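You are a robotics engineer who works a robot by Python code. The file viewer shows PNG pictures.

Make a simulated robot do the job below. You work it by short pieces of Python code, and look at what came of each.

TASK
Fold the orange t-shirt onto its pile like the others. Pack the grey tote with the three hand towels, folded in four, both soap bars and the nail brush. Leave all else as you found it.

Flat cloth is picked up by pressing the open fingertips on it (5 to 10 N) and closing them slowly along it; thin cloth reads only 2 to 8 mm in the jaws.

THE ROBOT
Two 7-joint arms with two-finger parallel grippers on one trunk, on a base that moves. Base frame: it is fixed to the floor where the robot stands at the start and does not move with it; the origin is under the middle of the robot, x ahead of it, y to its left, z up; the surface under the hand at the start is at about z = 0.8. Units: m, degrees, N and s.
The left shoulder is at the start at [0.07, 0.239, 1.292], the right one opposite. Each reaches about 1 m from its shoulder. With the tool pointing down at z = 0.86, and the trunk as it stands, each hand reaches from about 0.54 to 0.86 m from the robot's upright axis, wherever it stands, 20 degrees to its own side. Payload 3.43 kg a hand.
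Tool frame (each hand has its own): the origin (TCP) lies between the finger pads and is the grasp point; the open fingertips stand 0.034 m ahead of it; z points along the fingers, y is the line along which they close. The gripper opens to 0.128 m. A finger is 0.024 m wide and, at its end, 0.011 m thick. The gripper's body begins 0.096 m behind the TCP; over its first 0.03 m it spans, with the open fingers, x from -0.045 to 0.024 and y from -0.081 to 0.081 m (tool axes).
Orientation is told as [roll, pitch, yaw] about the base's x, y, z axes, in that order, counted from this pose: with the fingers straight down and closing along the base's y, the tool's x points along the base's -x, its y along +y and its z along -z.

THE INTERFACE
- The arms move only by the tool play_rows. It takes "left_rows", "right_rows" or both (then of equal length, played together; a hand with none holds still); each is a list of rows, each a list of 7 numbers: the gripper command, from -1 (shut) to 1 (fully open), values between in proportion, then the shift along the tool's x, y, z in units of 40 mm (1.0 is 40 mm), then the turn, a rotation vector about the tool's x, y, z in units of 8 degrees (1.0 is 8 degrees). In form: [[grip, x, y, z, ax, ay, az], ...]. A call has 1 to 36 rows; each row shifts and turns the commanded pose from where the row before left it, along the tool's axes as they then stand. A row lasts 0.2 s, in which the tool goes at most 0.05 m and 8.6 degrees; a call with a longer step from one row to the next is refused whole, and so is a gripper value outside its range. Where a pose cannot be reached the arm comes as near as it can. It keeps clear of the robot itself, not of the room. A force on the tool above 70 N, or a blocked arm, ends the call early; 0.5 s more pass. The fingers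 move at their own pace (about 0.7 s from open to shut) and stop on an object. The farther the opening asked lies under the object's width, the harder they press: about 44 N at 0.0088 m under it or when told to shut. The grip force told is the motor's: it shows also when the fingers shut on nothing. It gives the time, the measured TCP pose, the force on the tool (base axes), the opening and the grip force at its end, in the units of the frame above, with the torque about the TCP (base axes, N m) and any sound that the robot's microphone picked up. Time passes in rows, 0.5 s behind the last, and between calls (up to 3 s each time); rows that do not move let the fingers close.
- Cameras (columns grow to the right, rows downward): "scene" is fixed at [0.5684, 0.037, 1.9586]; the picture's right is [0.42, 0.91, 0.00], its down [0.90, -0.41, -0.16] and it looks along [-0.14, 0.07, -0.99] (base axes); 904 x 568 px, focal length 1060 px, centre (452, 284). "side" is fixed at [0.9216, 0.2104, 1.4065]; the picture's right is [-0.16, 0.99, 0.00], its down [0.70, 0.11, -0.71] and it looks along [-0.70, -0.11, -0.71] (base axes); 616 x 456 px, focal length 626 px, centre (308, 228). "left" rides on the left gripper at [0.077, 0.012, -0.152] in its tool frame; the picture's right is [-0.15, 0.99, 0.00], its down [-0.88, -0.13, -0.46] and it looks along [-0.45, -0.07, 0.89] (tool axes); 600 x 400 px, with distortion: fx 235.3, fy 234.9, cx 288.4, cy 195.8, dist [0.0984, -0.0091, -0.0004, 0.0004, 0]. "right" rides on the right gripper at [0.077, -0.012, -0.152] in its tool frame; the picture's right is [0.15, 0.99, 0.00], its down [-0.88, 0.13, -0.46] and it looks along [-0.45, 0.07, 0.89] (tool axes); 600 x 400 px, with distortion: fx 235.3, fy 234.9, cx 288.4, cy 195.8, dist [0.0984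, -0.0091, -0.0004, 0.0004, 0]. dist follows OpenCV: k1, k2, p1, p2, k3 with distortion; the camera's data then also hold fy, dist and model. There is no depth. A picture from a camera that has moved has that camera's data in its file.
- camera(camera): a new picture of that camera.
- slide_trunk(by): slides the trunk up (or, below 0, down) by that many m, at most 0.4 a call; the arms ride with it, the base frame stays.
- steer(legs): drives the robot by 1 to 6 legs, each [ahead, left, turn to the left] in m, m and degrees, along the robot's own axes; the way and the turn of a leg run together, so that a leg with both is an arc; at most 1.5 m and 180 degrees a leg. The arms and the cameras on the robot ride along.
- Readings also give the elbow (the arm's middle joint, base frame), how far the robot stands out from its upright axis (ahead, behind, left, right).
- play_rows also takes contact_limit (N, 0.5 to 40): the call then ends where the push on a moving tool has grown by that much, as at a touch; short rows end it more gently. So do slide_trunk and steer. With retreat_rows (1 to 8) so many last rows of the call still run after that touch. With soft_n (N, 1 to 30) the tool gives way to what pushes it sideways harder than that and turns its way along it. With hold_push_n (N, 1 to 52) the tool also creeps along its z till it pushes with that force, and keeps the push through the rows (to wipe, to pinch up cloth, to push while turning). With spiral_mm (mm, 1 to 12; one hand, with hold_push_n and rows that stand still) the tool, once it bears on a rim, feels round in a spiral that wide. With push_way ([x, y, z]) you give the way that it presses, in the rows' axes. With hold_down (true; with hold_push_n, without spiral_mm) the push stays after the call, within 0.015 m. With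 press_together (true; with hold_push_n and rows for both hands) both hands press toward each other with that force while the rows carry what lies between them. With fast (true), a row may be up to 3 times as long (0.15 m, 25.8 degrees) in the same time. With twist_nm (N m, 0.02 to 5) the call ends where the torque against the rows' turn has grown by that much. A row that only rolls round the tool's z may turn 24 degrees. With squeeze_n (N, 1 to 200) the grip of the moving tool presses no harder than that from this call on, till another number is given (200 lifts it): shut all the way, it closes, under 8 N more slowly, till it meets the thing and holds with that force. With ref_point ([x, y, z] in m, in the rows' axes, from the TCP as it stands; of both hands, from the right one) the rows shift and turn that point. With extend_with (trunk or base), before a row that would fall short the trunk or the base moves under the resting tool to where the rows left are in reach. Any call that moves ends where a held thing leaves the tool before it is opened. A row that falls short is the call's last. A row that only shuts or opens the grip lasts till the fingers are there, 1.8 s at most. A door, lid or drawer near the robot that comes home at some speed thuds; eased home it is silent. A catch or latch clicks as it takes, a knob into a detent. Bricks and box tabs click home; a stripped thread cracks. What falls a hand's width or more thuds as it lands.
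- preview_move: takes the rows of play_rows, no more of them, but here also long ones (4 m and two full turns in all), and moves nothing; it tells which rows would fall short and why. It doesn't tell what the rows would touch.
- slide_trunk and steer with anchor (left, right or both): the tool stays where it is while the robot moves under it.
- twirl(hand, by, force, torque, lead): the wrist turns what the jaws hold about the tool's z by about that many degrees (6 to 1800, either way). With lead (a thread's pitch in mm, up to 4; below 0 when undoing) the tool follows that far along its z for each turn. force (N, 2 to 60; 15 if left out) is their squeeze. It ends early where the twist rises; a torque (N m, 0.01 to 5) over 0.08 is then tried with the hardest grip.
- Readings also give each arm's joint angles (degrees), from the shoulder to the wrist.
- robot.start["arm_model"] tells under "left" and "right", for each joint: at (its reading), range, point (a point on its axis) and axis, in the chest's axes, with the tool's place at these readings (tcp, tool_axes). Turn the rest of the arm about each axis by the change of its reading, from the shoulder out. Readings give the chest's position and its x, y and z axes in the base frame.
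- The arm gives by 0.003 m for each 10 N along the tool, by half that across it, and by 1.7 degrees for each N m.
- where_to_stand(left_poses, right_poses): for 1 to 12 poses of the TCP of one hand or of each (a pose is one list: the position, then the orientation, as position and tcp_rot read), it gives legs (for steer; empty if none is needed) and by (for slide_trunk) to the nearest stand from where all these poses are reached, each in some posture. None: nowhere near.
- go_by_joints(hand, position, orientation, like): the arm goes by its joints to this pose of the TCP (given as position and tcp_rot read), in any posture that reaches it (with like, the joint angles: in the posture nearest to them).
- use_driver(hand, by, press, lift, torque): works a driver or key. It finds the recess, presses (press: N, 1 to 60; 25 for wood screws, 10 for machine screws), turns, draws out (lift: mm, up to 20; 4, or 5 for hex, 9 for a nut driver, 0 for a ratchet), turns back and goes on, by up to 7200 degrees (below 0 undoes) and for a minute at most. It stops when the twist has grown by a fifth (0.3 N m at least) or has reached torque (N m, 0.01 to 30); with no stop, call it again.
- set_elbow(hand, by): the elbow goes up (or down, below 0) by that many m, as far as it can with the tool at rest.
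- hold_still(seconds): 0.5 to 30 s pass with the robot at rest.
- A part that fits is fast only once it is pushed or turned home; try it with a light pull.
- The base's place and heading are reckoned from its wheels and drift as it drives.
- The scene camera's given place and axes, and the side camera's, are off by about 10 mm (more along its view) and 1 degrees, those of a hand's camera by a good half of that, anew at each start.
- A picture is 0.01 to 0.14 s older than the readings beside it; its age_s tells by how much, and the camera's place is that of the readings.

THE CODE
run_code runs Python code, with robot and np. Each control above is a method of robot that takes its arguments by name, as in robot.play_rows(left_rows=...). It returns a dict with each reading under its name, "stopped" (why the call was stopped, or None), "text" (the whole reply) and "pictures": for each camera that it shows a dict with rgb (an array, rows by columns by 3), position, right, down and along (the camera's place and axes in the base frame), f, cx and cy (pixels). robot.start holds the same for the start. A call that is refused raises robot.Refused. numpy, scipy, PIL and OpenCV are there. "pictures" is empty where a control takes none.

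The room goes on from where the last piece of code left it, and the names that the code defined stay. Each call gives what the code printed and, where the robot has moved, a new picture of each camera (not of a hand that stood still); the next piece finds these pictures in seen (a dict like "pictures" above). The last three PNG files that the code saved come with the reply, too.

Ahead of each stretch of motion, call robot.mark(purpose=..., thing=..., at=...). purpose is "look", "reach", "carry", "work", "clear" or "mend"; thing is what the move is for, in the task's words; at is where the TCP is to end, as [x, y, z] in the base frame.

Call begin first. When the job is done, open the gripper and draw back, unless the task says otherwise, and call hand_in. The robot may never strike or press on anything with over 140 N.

Request:
begin()

```text
The code runs in /workdir/runs/start0.
t: 0.0
left_position: [0.4945, 0.3575, 0.9993]
left_tcp_rot: [0.0, 0.0, 0.0]
left_contact_force: [0.0, 0.0, 0.0]
left_ft_torque: [0.0, 0.0, 0.0]
left_opening: 0.128
left_finger_force: 0.1
left_joint angles: [120.3, -18.0, 140.2, 121.3, -99.6, -43.1, -86.0]
left_elbow: [0.44, 0.127, 1.48]
right_position: [0.5171, -0.075, 1.034]
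right_tcp_rot: [0.0, 0.0, 0.0]
right_contact_force: [0.0, 0.0, 0.0]
right_ft_torque: [0.0, 0.0, 0.0]
right_opening: 0.128
right_finger_force: 0.0
right_joint angles: [85.7, 27.6, -87.8, 115.1, -93.6, 91.7, -92.7]
right_elbow: [0.464, -0.409, 1.264]
trunk travel left (down, up): [-0.773, 0.167]
robot x, y, heading: [-0.0009, -0.0042, 0.1]
stands out: [0.56, 0.3, 0.44, 0.48]
chest position: [0.0056, -0.0004, 1.292]
chest axes: [[1.0, -0.0001, -0.0043], [0.0001, 1.0, 0.0003], [0.0043, -0.0003, 1.0]]
at 0 s; pictures: scene, right, left, side
```

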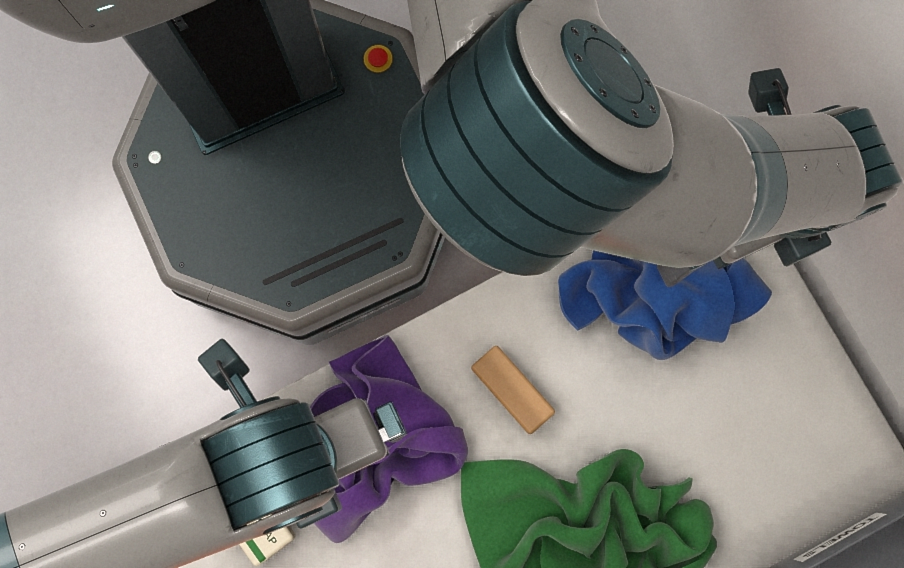

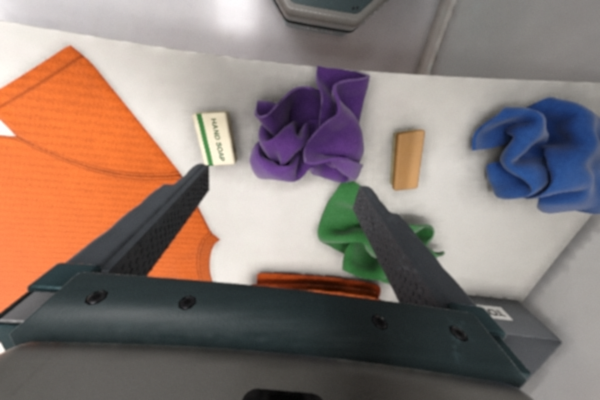

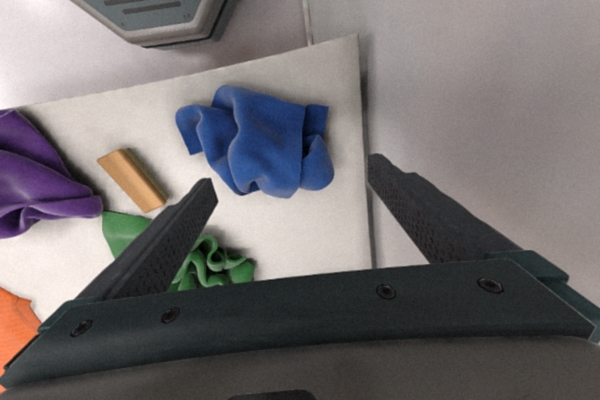

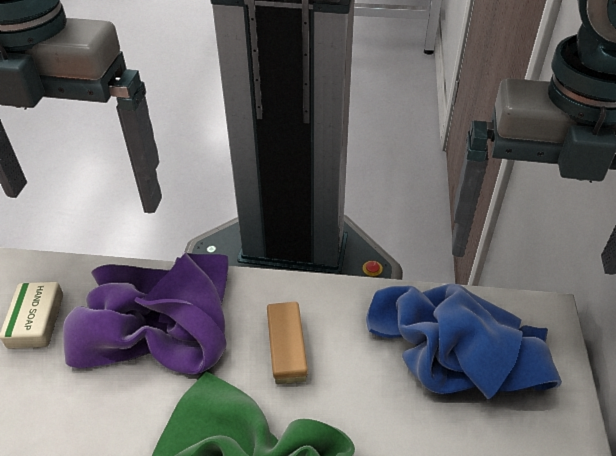

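```python
import numpy as np, cv2, json, os
from PIL import Image
print(os.getcwd())
st=robot.start
print(st.keys())
for k,v in st['pictures'].items():
    print(k,{a:(b if a!='rgb' else b.shape) for a,b in v.items()})
    Image.fromarray(v['rgb']).resize((v['rgb'].shape[1]*2,v['rgb'].shape[0]*2),Image.LANCZOS).save(f's0_{k}.png')
print(st['arm_model'])
print(st['text'])
print([m for m in dir(robot) if not m.startswith('_')])
```

```text
/workdir/runs/start0
dict_keys(['stopped', 'text', 't', 'left_position', 'left_tcp_rot', 'left_contact_force', 'left_ft_torque', 'left_opening', 'left_finger_force', 'left_joint angles', 'left_elbow', 'right_position', 'right_tcp_rot', 'right_contact_force', 'right_ft_torque', 'right_opening', 'right_finger_force', 'right_joint angles', 'right_elbow', 'trunk travel left (down, up)', 'robot x, y, heading', 'stands out', 'chest position', 'chest axes', 'pictures', 'arm_model'])
scene {'position': array([0.5684, 0.037 , 1.9586]), 'right': array([0.419, 0.908, 0.   ]), 'down': array([ 0.8966, -0.4138, -0.1576]), 'along': array([-0.1431,  0.066 , -0.9875]), 'f': 1059.9, 'cx': 452.0, 'cy': 284.0, 'age_s': 0.122, 'rgb': (568, 904, 3)}
right {'position': array([ 0.4408, -0.0866,  1.1856]), 'right': array([-0.1464,  0.9892, -0.0014]), 'down': array([0.8806, 0.131 , 0.4553]), 'along': array([ 0.4505,  0.0654, -0.8903]), 'f': 235.3, 'cx': 288.4, 'cy': 195.8, 'fy': 234.9, 'dist': array([ 0.0984, -0.0091, -0.0004,  0.0004,  0.    ]), 'model': 'radial', 'age_s': 0.113, 'rgb': (400, 600, 3)}
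left {'position': array([0.417 , 0.3697, 1.1517]), 'right': array([ 0.1469,  0.9891, -0.0011]), 'down': array([ 0.8808, -0.1303,  0.4553]), 'along': array([ 0.4502, -0.0679, -0.8903]), 'f': 235.3, 'cx': 288.4, 'cy': 195.8, 'fy': 234.9, 'dist': array([ 0.0984, -0.0091, -0.0004,  0.0004,  0.    ]), 'model': 'radial', 'age_s': 0.106, 'rgb': (400, 600, 3)}
side {'position': array([0.9216, 0.2104, 1.4065]), 'right': array([-0.1612,  0.9869,  0.    ]), 'down': array([ 0.6959,  0.1136, -0.7091]), 'along': array([-0.6998, -0.1143, -0.7051]), 'f': 626.4, 'cx': 308.0, 'cy': 228.0, 'age_s': 0.104, 'rgb': (456, 616, 3)}
{'left': {'at': [120.32, -18.02, 140.16, 121.32, -99.61, -43.07, -86.02], 'range': [[-66.0, 170.0], [-23.0, 147.0], [-147.0, 147.0], [2.0, 144.0], [-164.0, 164.0], [-115.0, 115.0], [-172.0, 172.0]], 'point': [[0.0644, 0.1636, 0.0006], [0.0644, 0.2398, 0.0006], [0.1696, 0.2, 0.0627], [0.4335, 0.1272, 0.1895], [0.4716, 0.2023, 0.1148], [0.4839, 0.3582, -0.0523], [0.4843, 0.3582, -0.1073]], 'axis': [[0.0, -1.0, 0.0003], [-0.5086, 0.0002, 0.861], [-0.8188, 0.3092, -0.4837], [-0.1213, 0.7303, 0.6722], [-0.0537, -0.6811, 0.7303], [0.9975, -0.0701, 0.0079], [-0.0079, 0.0001, 1.0]], 'slides': [False, False, False, False, False, False, False], 'tcp': [0.4858, 0.3581, -0.2883], 'tool_axes': [[-1.0, 0.0007, -0.0079], [0.0007, 1.0, -0.0001], [0.0079, -0.0001, -1.0]]}, 'right': {'at': [85.72, 27.64, -87.85, 115.11, -93.57, 91.75, -92.67], 'range': [[-66.0, 170.0], [-23.0, 147.0], [-147.0, 147.0], [2.0, 144.0], [-164.0, 164.0], [-115.0, 115.0], [-172.0, 172.0]], 'point': [[0.0644, -0.163, 0.0007], [0.0644, -0.2391, 0.0007], [0.178, -0.2987, -0.0073], [0.4581, -0.409, -0.0258], [0.4957, -0.3029, -0.0242], [0.5062, -0.0743, -0.0172], [0.5067, -0.0743, -0.0722]], 'axis': [[0.0, -1.0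, 0.0003], [-0.0703, -0.0003, -0.9975], [0.8837, -0.4639, -0.0622], [0.0528, -0.033, 0.9981], [0.0461, 0.9985, 0.0306], [-0.9989, 0.0464, -0.008], [0.008, -0.0003, -1.0]], 'slides': [False, False, False, False, False, False, False], 'tcp': [0.5081, -0.0744, -0.2532], 'tool_axes': [[-1.0, -0.0001, -0.008], [-0.0001, 1.0, -0.0003], [0.008, -0.0003, -1.0]]}}
t: 0.0
left_position: [0.4945, 0.3575, 0.9993]
left_tcp_rot: [0.0, 0.0, 0.0]
left_contact_force: [0.0, 0.0, 0.0]
left_ft_torque: [0.0, 0.0, 0.0]
left_opening: 0.128
left_finger_force: 0.1
left_joint angles: [120.3, -18.0, 140.2, 121.3, -99.6, -43.1, -86.0]
left_elbow: [0.44, 0.127, 1.48]
right_position: [0.5171, -0.075, 1.034]
right_tcp_rot: [0.0, 0.0, 0.0]
right_contact_force: [0.0, 0.0, 0.0]
right_ft_torque: [0.0, 0.0, 0.0]
right_opening: 0.128
right_finger_force: 0.0
right_joint angles: [85.7, 27.6, -87.8, 115.1, -93.6, 91.7, -92.7]
right_elbow: [0.464, -0.409, 1.264]
trunk travel left (down, up): [-0.773, 0.167]
robot x, y, heading: [-0.0009, -0.0042, 0.1]
stands out: [0.56, 0.3, 0.44, 0.48]
chest position: [0.0056, -0.0004, 1.292]
chest axes: [[1.0, -0.0001, -0.0043], [0.0001, 1.0, 0.0003], [0.0043, -0.0003, 1.0]]
['Refused', 'start']
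at 0 s; pictures: s0_right.png, s0_left.png, s0_side.png
```

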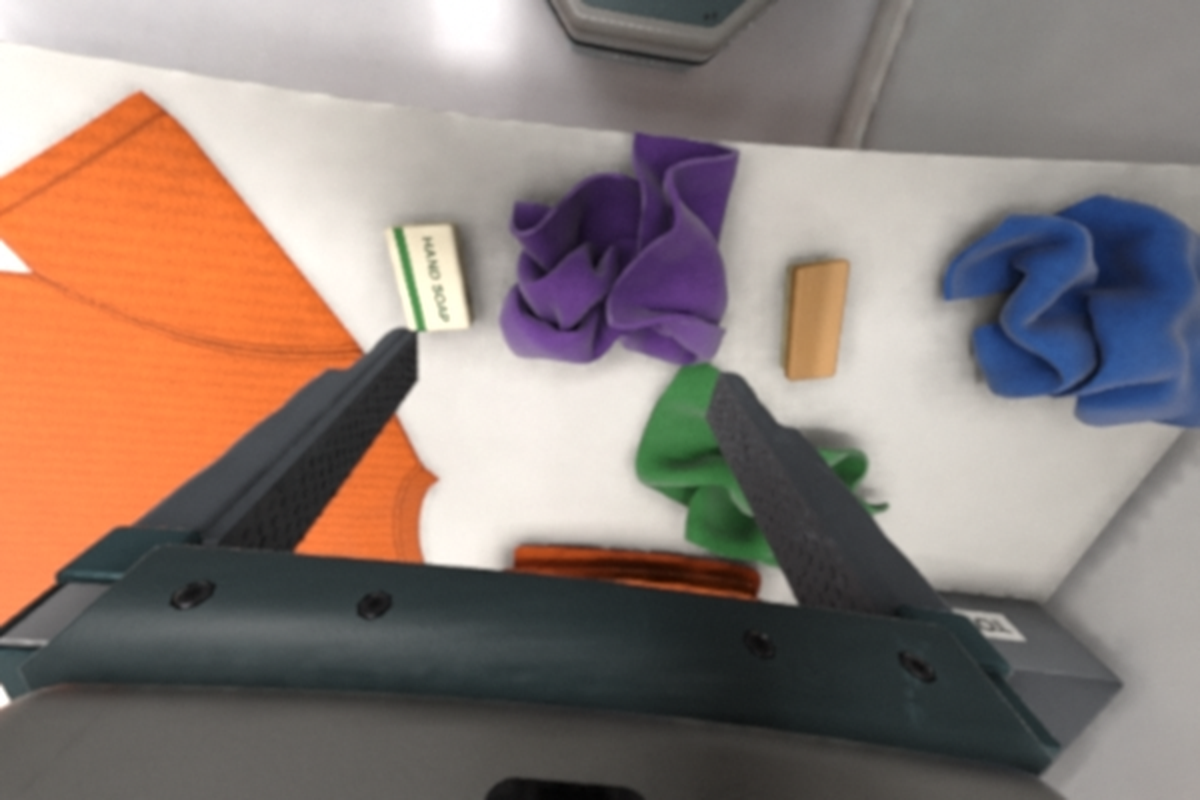

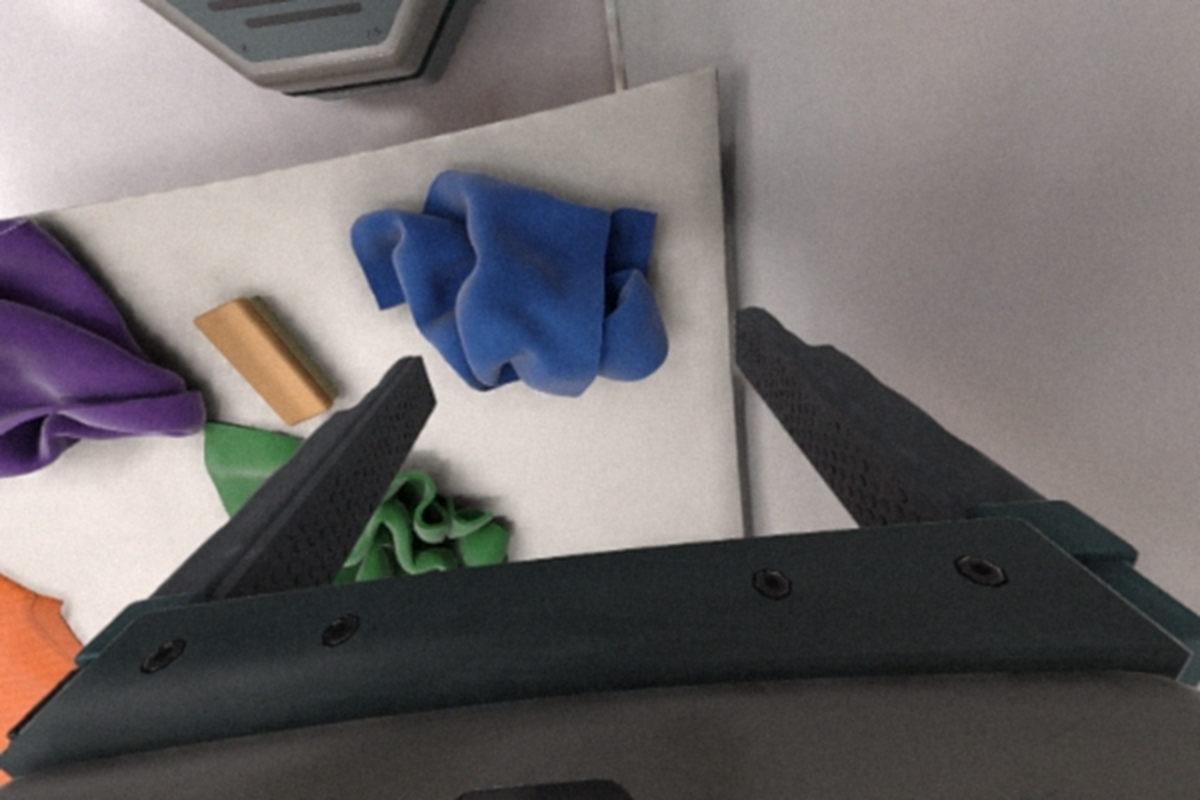

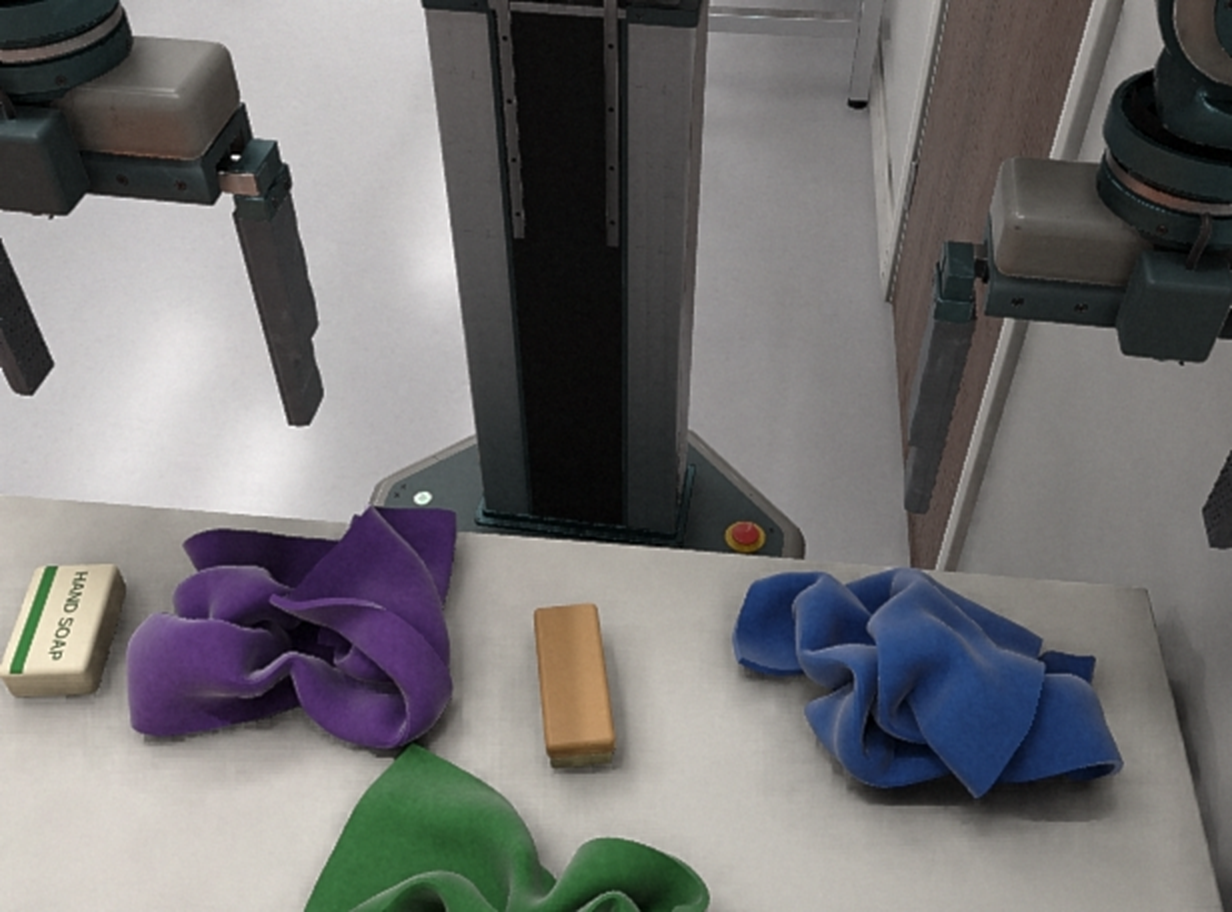

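```python
from scipy.spatial.transform import Rotation as Rot, Slerp
from PIL import ImageDraw
np.set_printoptions(precision=4,suppress=True,linewidth=160)
def Kd(p):
    K=np.array([[p['f'],0,p['cx']],[0,p.get('fy',p['f']),p['cy']],[0,0,1.]])
    return K,np.array(p.get('dist',np.zeros(5)),float)
def Rc(p): return np.array([p['right'],p['down'],p['along']],float)
def proj(p,P):
    P=np.atleast_2d(np.array(P,float)); c=(P-np.array(p['position']))@Rc(p).T
    K,d=Kd(p); z=np.maximum(c[:,2],1e-6); x=c[:,0]/z;y=c[:,1]/z;r2=x*x+y*y
    k=1+d[0]*r2+d[1]*r2*r2+d[4]*r2**3
    xd=x*k+2*d[2]*x*y+d[3]*(r2+2*x*x); yd=y*k+d[2]*(r2+2*y*y)+2*d[3]*x*y
    uv=np.stack([K[0,0]*xd+K[0,2],K[1,1]*yd+K[1,2]],1)
    uv[(c[:,2]<=0.01)|(r2>4)]=-1e4
    return uv
def ray(p,u,v):
    K,d=Kd(p)
    n=cv2.undistortPointsIter(np.array([[[u,v]]],float),K,d,None,None,(3,50,1e-9))[0,0]
    r=Rc(p).T@np.array([n[0],n[1],1.]); return r/np.linalg.norm(r)
def bp(p,u,v,z=0.8):
    r=ray(p,u,v);o=np.array(p['position']);return o+r*(z-o[2])/r[2]
def tri(obs):
    A=np.zeros((3,3));b=np.zeros(3)
    for p,u,v in obs:
        r=ray(p,u,v);M=np.eye(3)-np.outer(r,r);A+=M;b+=M@np.array(p['position'])
    X=np.linalg.solve(A,b)
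    return X,[float(np.linalg.norm(np.cross(X-np.array(p['position']),ray(p,u,v)))) for p,u,v in obs]
def ortho(p,xr,yr,z=0.8,res=0.001,grid=0.05,name=None):
    # picture: up = +x (away from the robot), left = +y
    xs=np.arange(xr[1],xr[0],-res);ys=np.arange(yr[1],yr[0],-res)
    X,Y=np.meshgrid(xs,ys,indexing='ij')
    uv=proj(p,np.stack([X.ravel(),Y.ravel(),np.full(X.size,z)],1)).reshape(X.shape+(2,)).astype(np.float32)
    im=cv2.remap(p['rgb'],uv[...,0],uv[...,1],cv2.INTER_CUBIC)
    if grid:
        ov=im.copy()
        for x in np.arange(np.ceil(xr[0]/grid)*grid,xr[1],grid):
            r=int(round((xr[1]-x)/res));cv2.line(ov,(0,r),(im.shape[1],r),(0,255,255),1)
        for y in np.arange(np.ceil(yr[0]/grid)*grid,yr[1],grid):
            c=int(round((yr[1]-y)/res));cv2.line(ov,(c,0),(c,im.shape[0]),(0,255,255),1)
        im=cv2.addWeighted(im,0.75,ov,0.25,0)
        for x in np.arange(np.ceil(xr[0]/grid)*grid,xr[1],grid):
            r=int(round((xr[1]-x)/res));cv2.putText(im,f'{x:.2f}',(2,r-2),0,0.4,(255,0,0),1)
        for y in np.arange(np.ceil(yr[0]/grid)*grid,yr[1],grid):
            c=int(round((yr[1]-y)/res));cv2.putText(im,f'{y:.2f}',(c-16,12),0,0.38,(255,0,0),1)
    if name: Image.fromarray(im).save(name)
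    return im
def big(p,name,s=2,box=None):
    im=Image.fromarray(p['rgb'])
    if box: im=im.crop(box)
    im.resize((int(im.width*s),int(im.height*s)),Image.LANCZOS).save(name)
P0=st['pictures']
ortho(P0['scene'],(0.3,1.0),(-0.5,0.6),name='o_scene.png')
ortho(P0['right'],(0.3,1.2),(-0.9,0.7),res=0.00125,grid=0.1,name='o_right.png')
ortho(P0['side'],(0.3,1.0),(-0.5,0.6),name='o_side.png');
```

```text
at 0 s; pictures: o_scene.png, o_right.png, o_side.png
```

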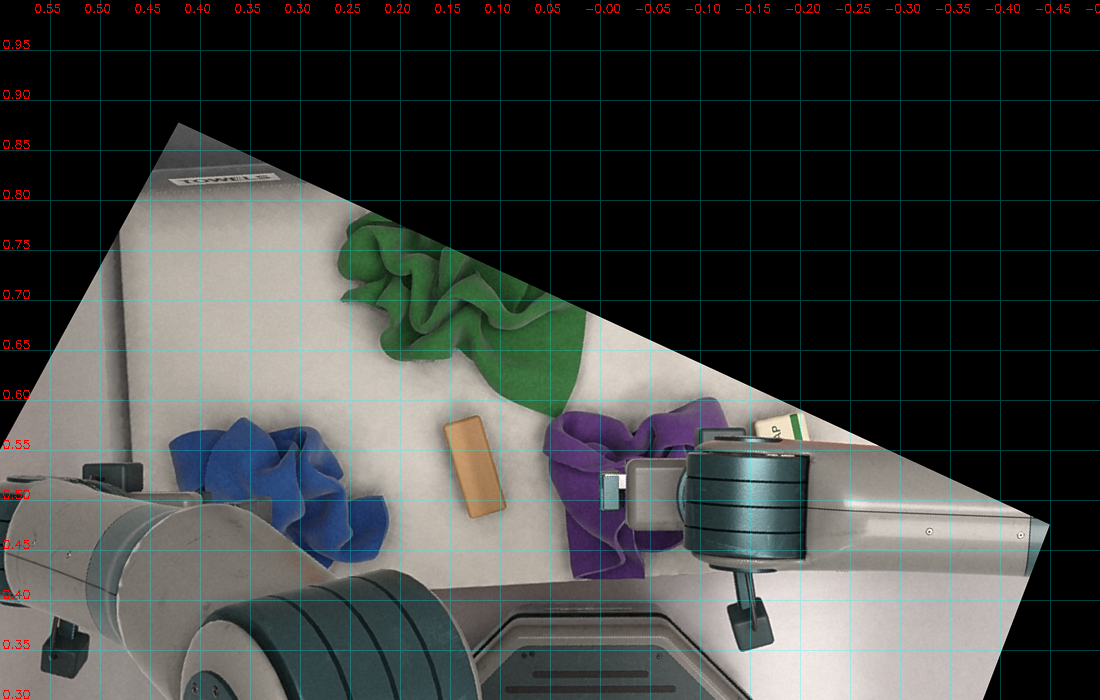

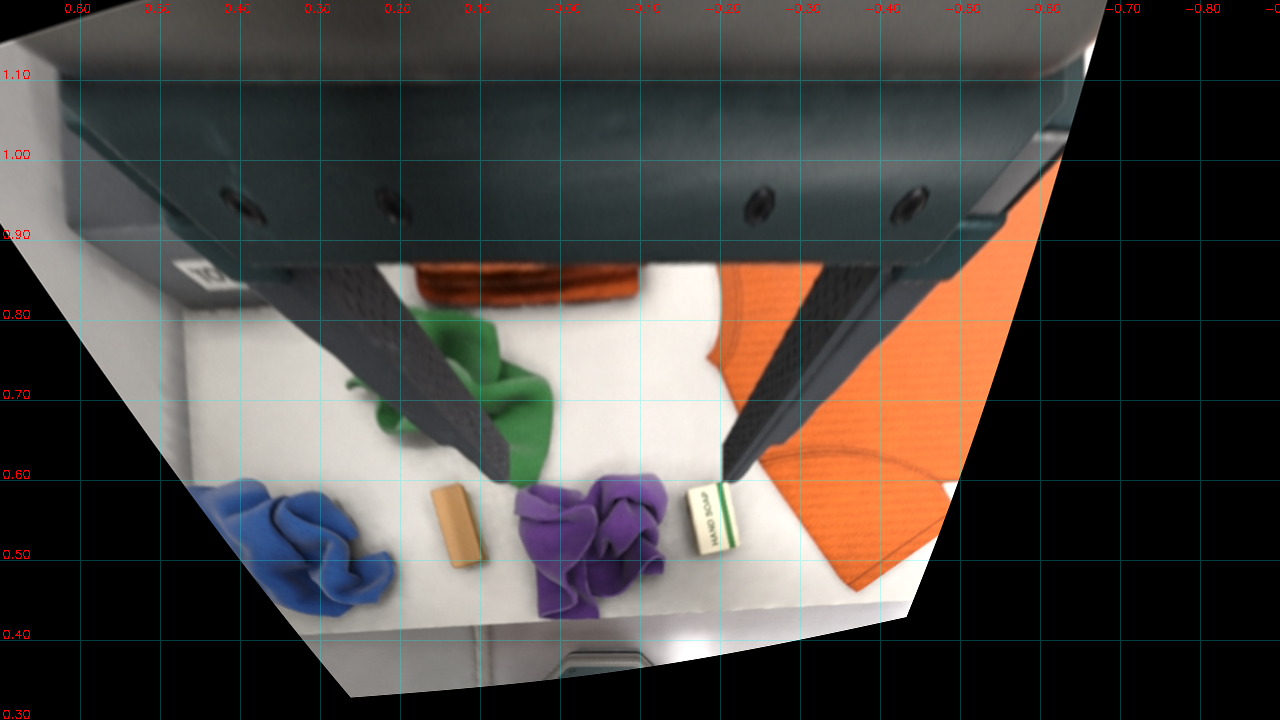

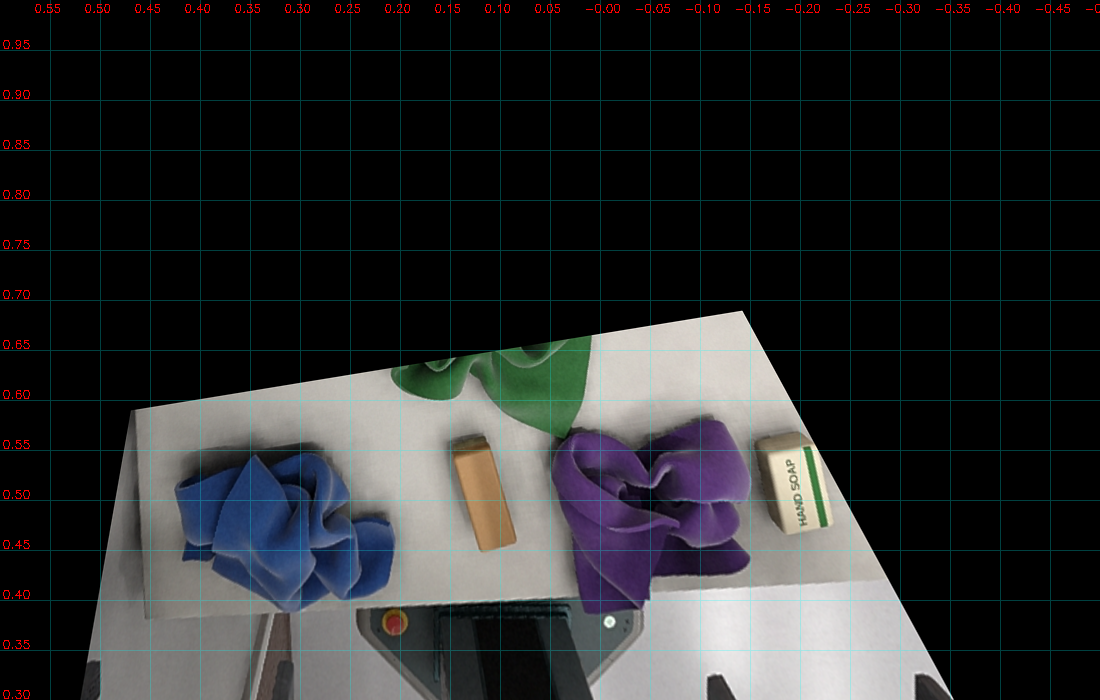

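```python
R0=np.diag([-1.,1,-1])
def RM(rpy): return Rot.from_euler('xyz',rpy,degrees=True).as_matrix()@R0
def RPY(R): return Rot.from_matrix(R@R0.T).as_euler('xyz',degrees=True)
S={'last':st,'grip':{'left':1.0,'right':1.0}}
def pose(h,r=None):
    r=r or S['last']; return np.array(r[h+'_position'],float),RM(r[h+'_tcp_rot'])
def G(w): return float(np.clip(w/0.064-1,-1,1))
def rows_from(h,poses,start=None):
    p,R=start if start is not None else pose(h); rows=[]
    for q,Q,g in poses:
        d=R.T@(np.array(q)-p)/0.04; a=Rot.from_matrix(R.T@Q).as_rotvec(degrees=True)/8
        rows.append([float(g)]+[float(x) for x in d]+[float(x) for x in a]); p,R=np.array(q),Q
    return rows
def show(r,hs=('left','right')):
    print('t',r['t'],'stopped:',r['stopped'],'base',r['robot x, y, heading'],'chest z',r['chest position'][2],'out',r['stands out'])
    for h in hs:
        print(' ',h,r[h+'_position'],r[h+'_tcp_rot'],'F',r[h+'_contact_force'],'open',r[h+'_opening'],'gf',r[h+'_finger_force'],'elb',r[h+'_elbow'],'q',r[h+'_joint angles'])
def line(h,p1,rpy1,g=None,n=None,v=0.04,w=7.0,start=None):
    p0,Ra=start if start is not None else pose(h); Rb=RM(rpy1); p1=np.array(p1,float)
    rv=Rot.from_matrix(Rb@Ra.T).as_rotvec()
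    if n is None: n=max(1,int(np.ceil(max(np.linalg.norm(p1-p0)/v,np.degrees(np.linalg.norm(rv))/w))))
    g=S['grip'][h] if g is None else g
    return [(p0+(p1-p0)*k/n,Rot.from_rotvec(rv*k/n).as_matrix()@Ra,g) for k in range(1,n+1)]
ps=line('right',[0.60,-0.30,1.27],[0,-12,0])
r=robot.preview_move(right_rows=rows_from('right',ps)); print(r['text']); print(r.keys())
```

```text
every row is in reach
dict_keys(['stopped', 'text', 'every row is in reach', 'pictures'])
at 0 s; pictures: scene, side
```

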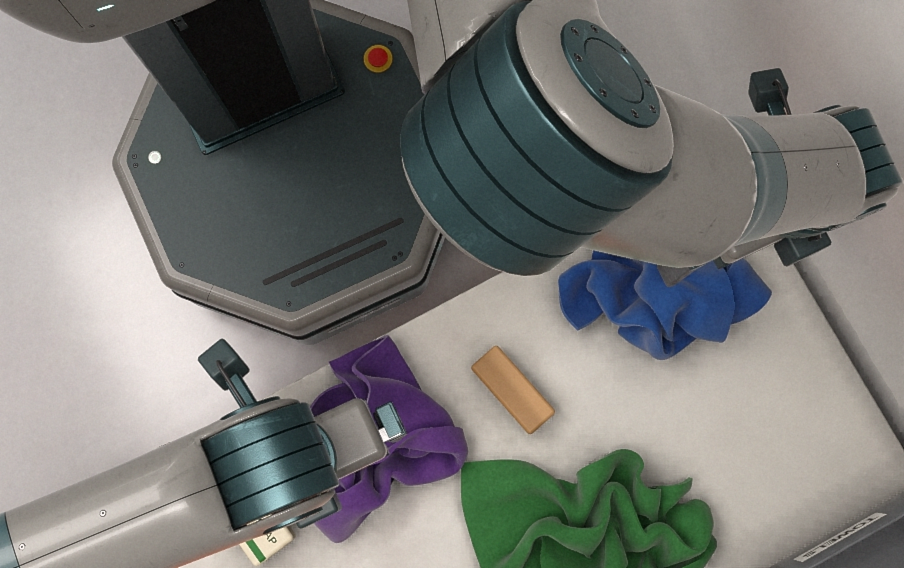

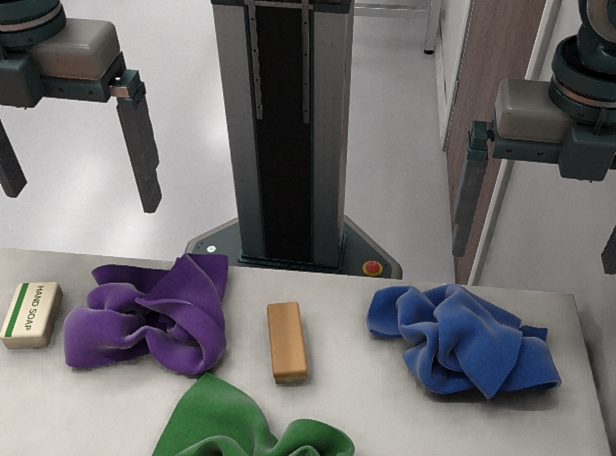

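```python
def play(left=None,right=None,**kw):
    a={}
    if left is not None: a['left_rows']=rows_from('left',left)
    if right is not None: a['right_rows']=rows_from('right',right)
    if left is not None and right is not None:
        n=max(len(left),len(right))
        for k in a:
            while len(a[k])<n: a[k].append([a[k][-1][0],0,0,0,0,0,0])
    r=robot.play_rows(**a,**kw); S['last']=r
    if left is not None: S['grip']['left']=left[-1][2]
    if right is not None: S['grip']['right']=right[-1][2]
    return r
robot.mark(purpose='look',thing='orange t-shirt, its pile and the grey tote',at=[0.60,-0.30,1.27])
r=play(right=line('right',[0.60,-0.30,1.27],[0,-15,0])); show(r)
L1=robot.camera(camera='right')['pictures']['right']
big(L1,'l1.png',2.5)
ortho(L1,(0.35,1.4),(-1.2,0.6),res=0.0014,grid=0.1,name='o1.png');
```

```text
t 3.3 stopped: None base [-0.0009, -0.0042, 0.1] chest z 1.292 out [0.62, 0.3, 0.44, 0.64]
  left [0.4948, 0.357, 0.9999] [0.1, 0.1, -0.1] F [0.1, 0.0, -0.3] open 0.128 gf 0.0 elb [0.44, 0.127, 1.479] q [120.3, -18.0, 140.1, 121.2, -99.8, -43.2, -85.8]
  right [0.5981, -0.2998, 1.2703] [0.0, -14.9, 0.1] F [-0.4, 0.7, 0.7] open 0.128 gf 0.2 elb [0.351, -0.554, 1.372] q [104.3, 51.3, -75.9, 107.6, -86.4, 103.0, -123.5]
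at 3 s; pictures: scene, right, side, l1.png, o1.png
```

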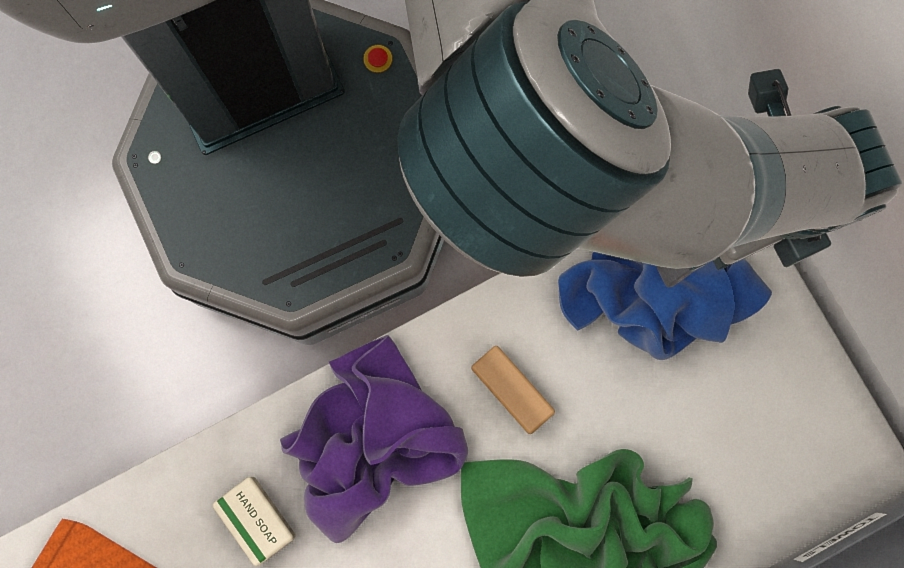

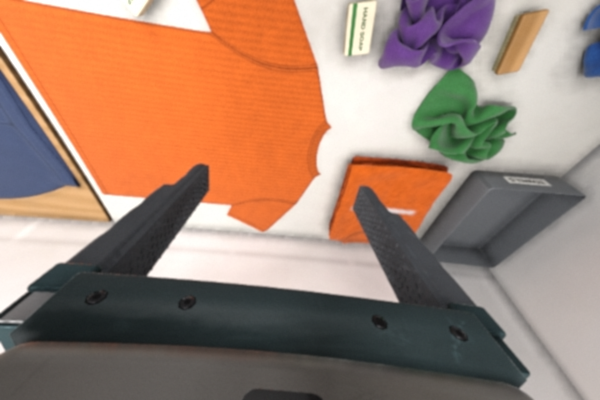

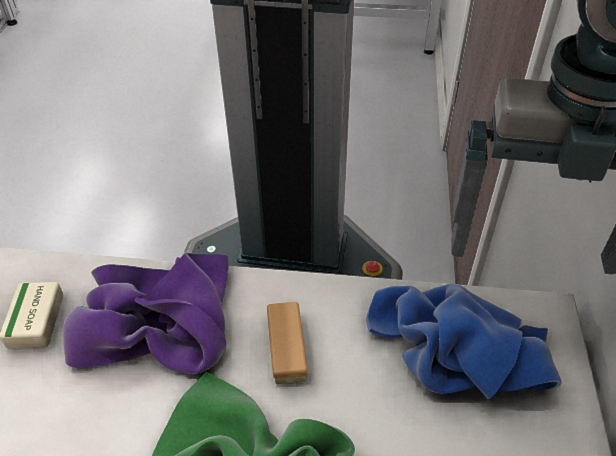

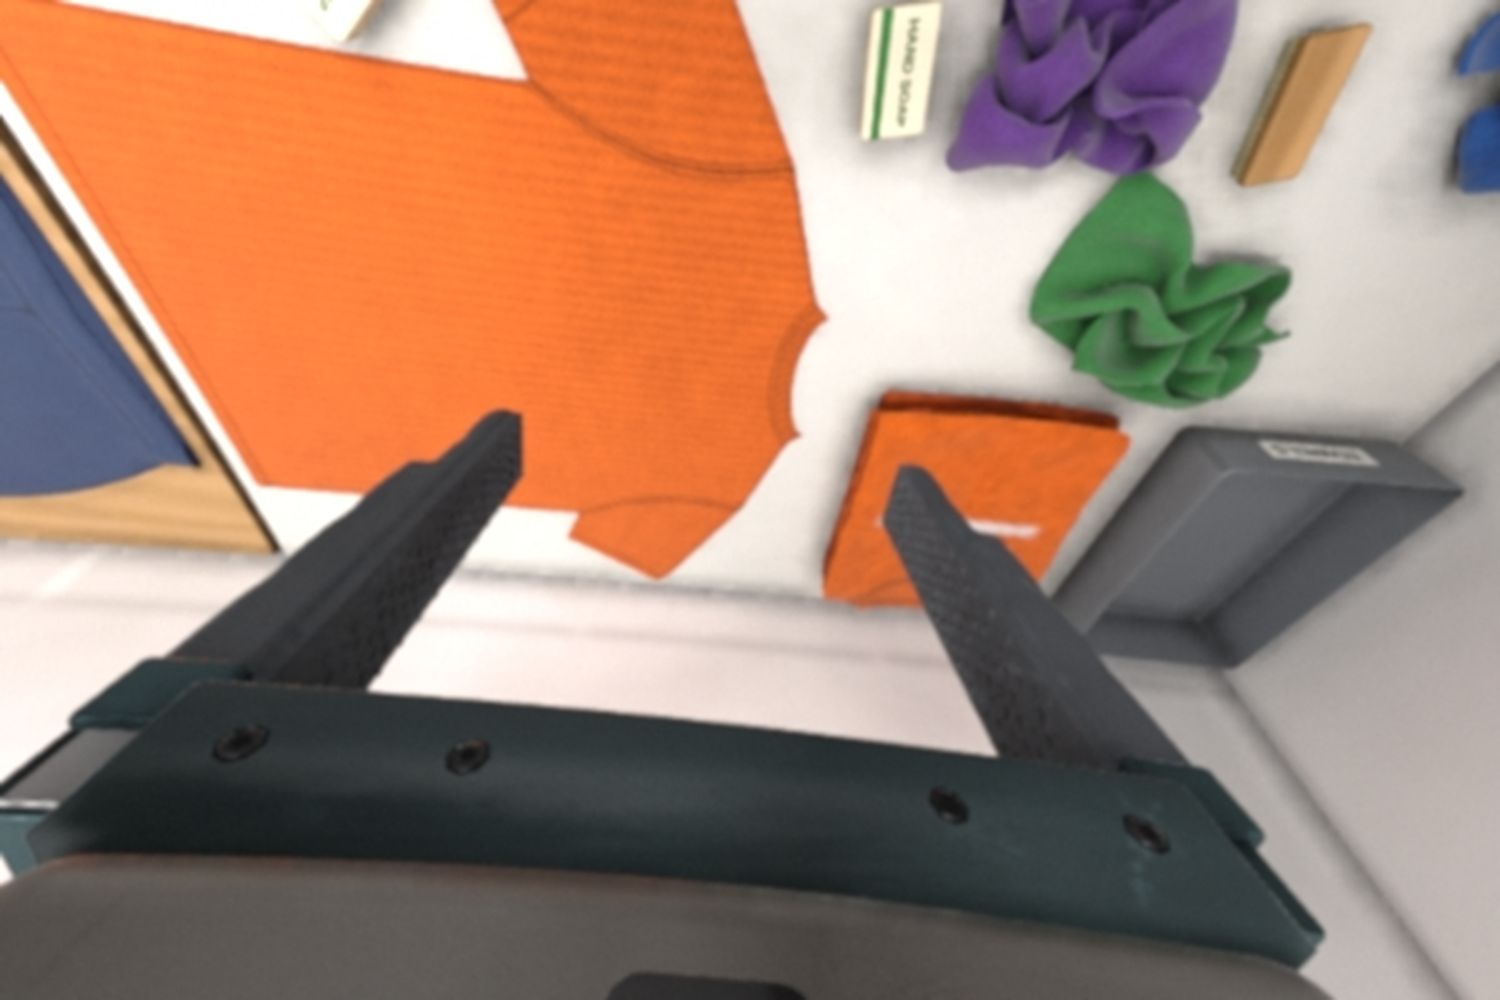

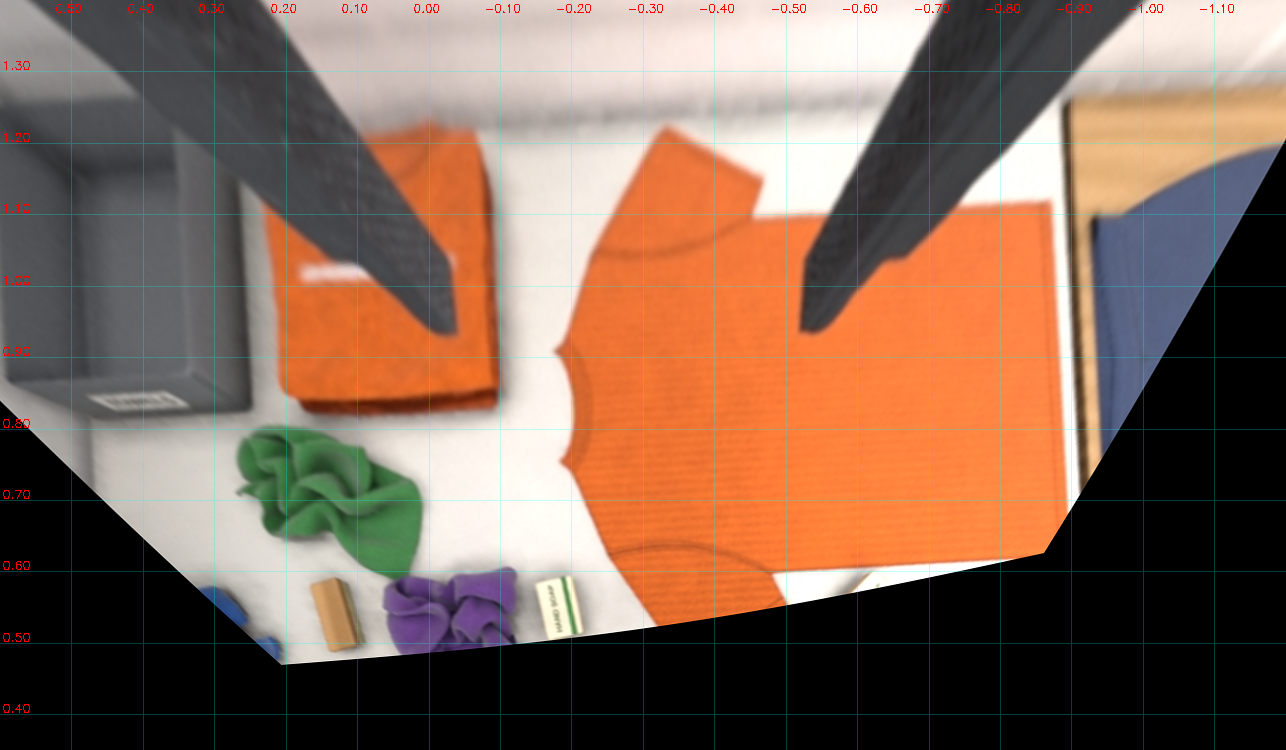

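```python
AM=st['arm_model']
def fk(h,q):
    m=AM[h]; R=np.eye(3); t=np.zeros(3); pts=[]; axs=[]
    for i in range(7):
        a=np.array(m['axis'][i]);a=a/np.linalg.norm(a);p=np.array(m['point'][i])
        pts.append(R@p+t); axs.append(R@a)
        Ri=Rot.from_rotvec(a*np.radians(q[i]-m['at'][i])).as_matrix()
        t=t+R@(p-Ri@p); R=R@Ri
    return R@np.array(m['tcp'])+t, R@np.array(m['tool_axes']).T, np.array(pts), np.array(axs)
r=S['last']
for h in ('left','right'):
    p,R,pts,axs=fk(h,r[h+'_joint angles']); print(h,p+r['chest position'],RPY(R),pts[3]+r['chest position'])
    print(np.linalg.norm(pts[3]-pts[1]),np.linalg.norm(pts[5]-pts[3]),np.linalg.norm(p-pts[5]))
    ds=[]
    for e in (2,10,20,30,40,60):
        q=list(r[h+'_joint angles']);q[3]=e;_,_,pp,_=fk(h,q);ds.append(round(np.linalg.norm(pp[5]-pp[1]),3))
    print(ds)
sc=seen['scene']
# base outline
for uv in [(293,335),(318,335),(430,283),(172,292),(113,160)]:
    print(uv,[bp(sc,*uv,z=z).round(3) for z in (0.1,0.2,0.3)])
big(L1,'pile.png',7,(315,140,470,255))
big(L1,'tote.png',6,(410,155,600,280))
ortho(L1,(0.75,1.3),(-0.2,0.3),z=0.845,res=0.0007,grid=0.05,name='o1.png');
```

```text
left [0.4915 0.3569 1.0039] [-0.073  -0.3999  0.0063] [0.4389 0.1261 1.4814]
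0.4296472671809364 0.3381839865053162 0.236007669327302
[np.float64(0.766), np.float64(0.768), np.float64(0.765), np.float64(0.756), np.float64(0.742), np.float64(0.697)]
right [ 0.5928 -0.2995  1.2762] [ -0.0915 -15.3946   0.1456] [ 0.3508 -0.5549  1.3739]
0.42961358867488064 0.33824786622949005 0.2360076757769759
[np.float64(0.766), np.float64(0.768), np.float64(0.765), np.float64(0.756), np.float64(0.742), np.float64(0.697)]
(293, 335) [array([ 0.264, -0.131,  0.1  ]), array([ 0.281, -0.122,  0.2  ]), array([ 0.297, -0.113,  0.3  ])]
(318, 335) [array([ 0.283, -0.091,  0.1  ]), array([ 0.298, -0.084,  0.2  ]), array([ 0.313, -0.078,  0.3  ])]
(430, 283) [array([0.281, 0.126, 0.1  ]), array([0.297, 0.122, 0.2  ]), array([0.312, 0.117, 0.3  ])]
(172, 292) [array([ 0.104, -0.296,  0.1  ]), array([ 0.129, -0.278,  0.2  ]), array([ 0.154, -0.26 ,  0.3  ])]
(113, 160) [array([-0.164, -0.301,  0.1  ]), array([-0.125, -0.282,  0.2  ]), array([-0.085, -0.264,  0.3  ])]
at 3 s; pictures: pile.png, tote.png, o1.png
```

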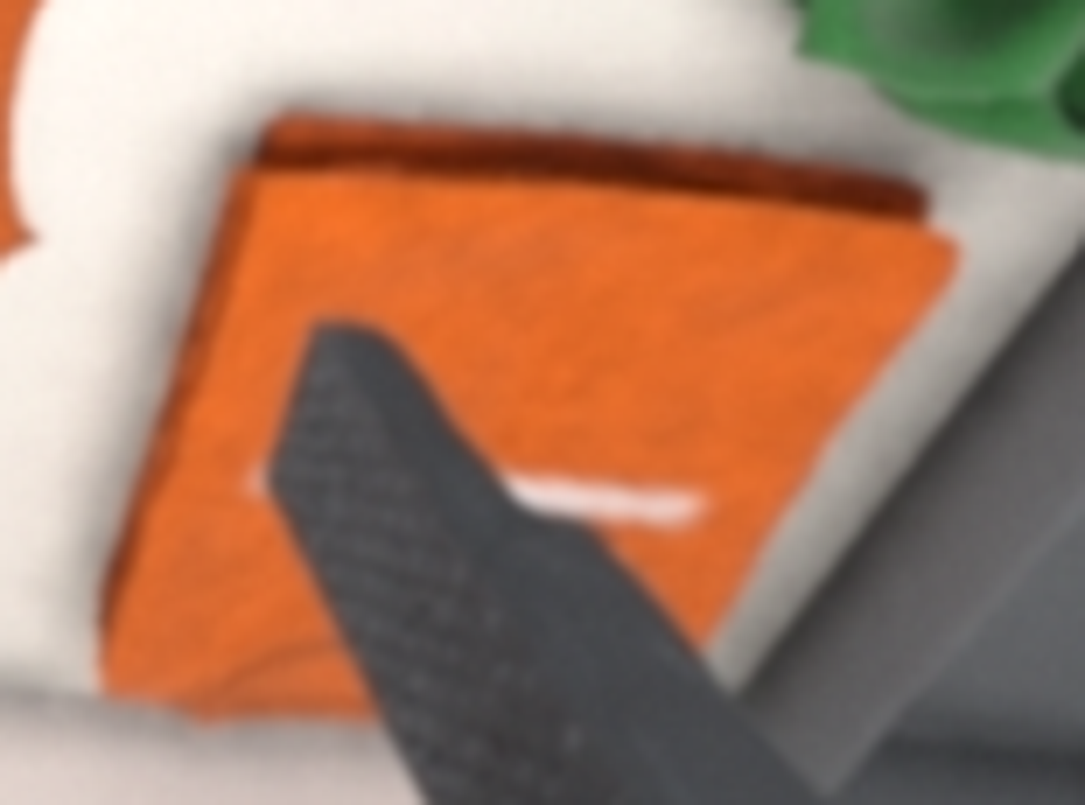

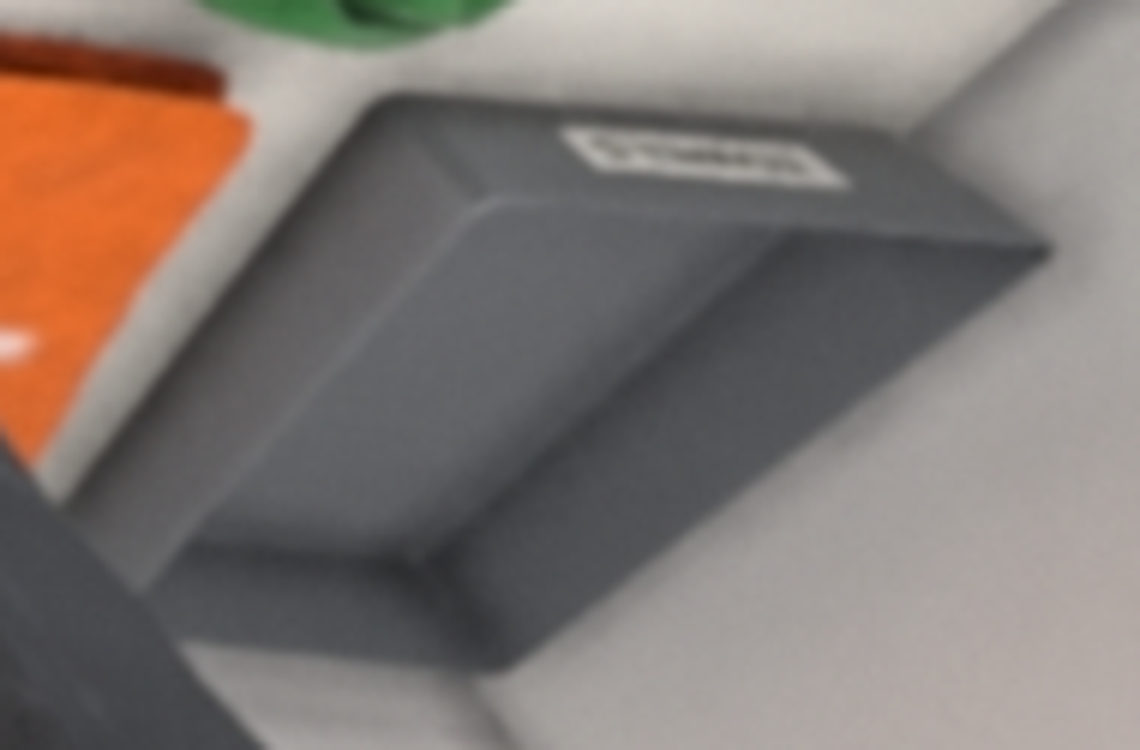

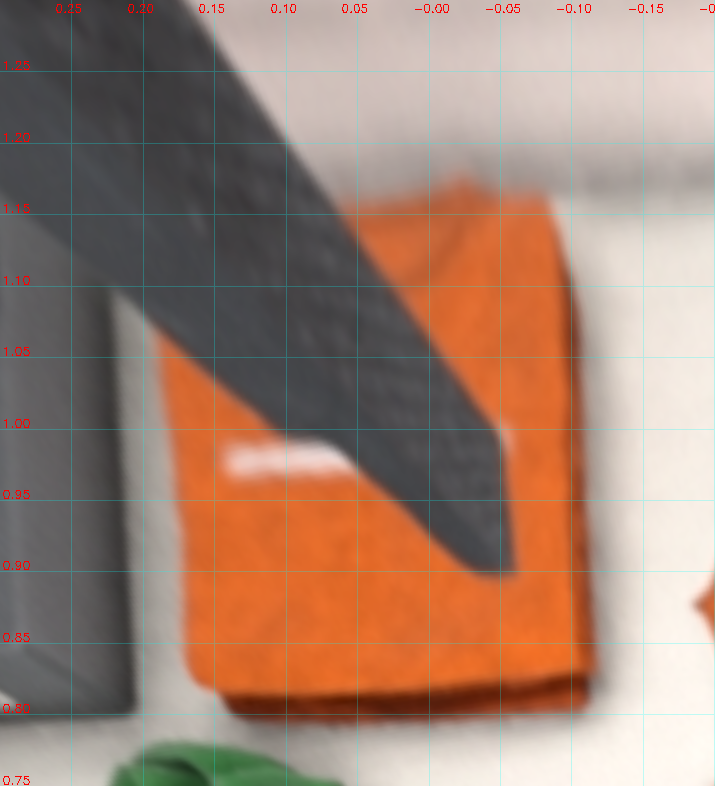

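```python
ps=line('right',[0.34,-0.60,1.12],[0,-5,0])
print(robot.preview_move(right_rows=rows_from('right',ps))['text'])
robot.mark(purpose='look',thing='room for the base at the table, and the second soap bar',at=[0.34,-0.60,1.12])
r=play(right=ps); show(r)
L2=robot.camera(camera='right')['pictures']['right']
big(L2,'l2.png',2.5)
ortho(L2,(0.1,1.1),(-1.4,0.3),res=0.0014,grid=0.1,name='o1.png');
```

```text
every row is in reach
t 6.1 stopped: None base [-0.0009, -0.0042, 0.1] chest z 1.2903 out [0.54, 0.3, 0.44, 0.73]
  left [0.4942, 0.3569, 0.9995] [0.1, 0.1, -0.1] F [0.1, -0.2, 0.0] open 0.128 gf 0.1 elb [0.44, 0.127, 1.477] q [120.2, -18.0, 139.9, 120.8, -100.2, -43.3, -85.4]
  right [0.3401, -0.6003, 1.1193] [0.1, -5.0, 0.0] F [0.2, 0.3, -0.5] open 0.128 gf 0.0 elb [-0.009, -0.662, 1.291] q [93.4, 104.9, -81.3, 121.2, -86.0, 95.8, -163.5]
at 6 s; pictures: scene, right, side, l2.png, o1.png
```

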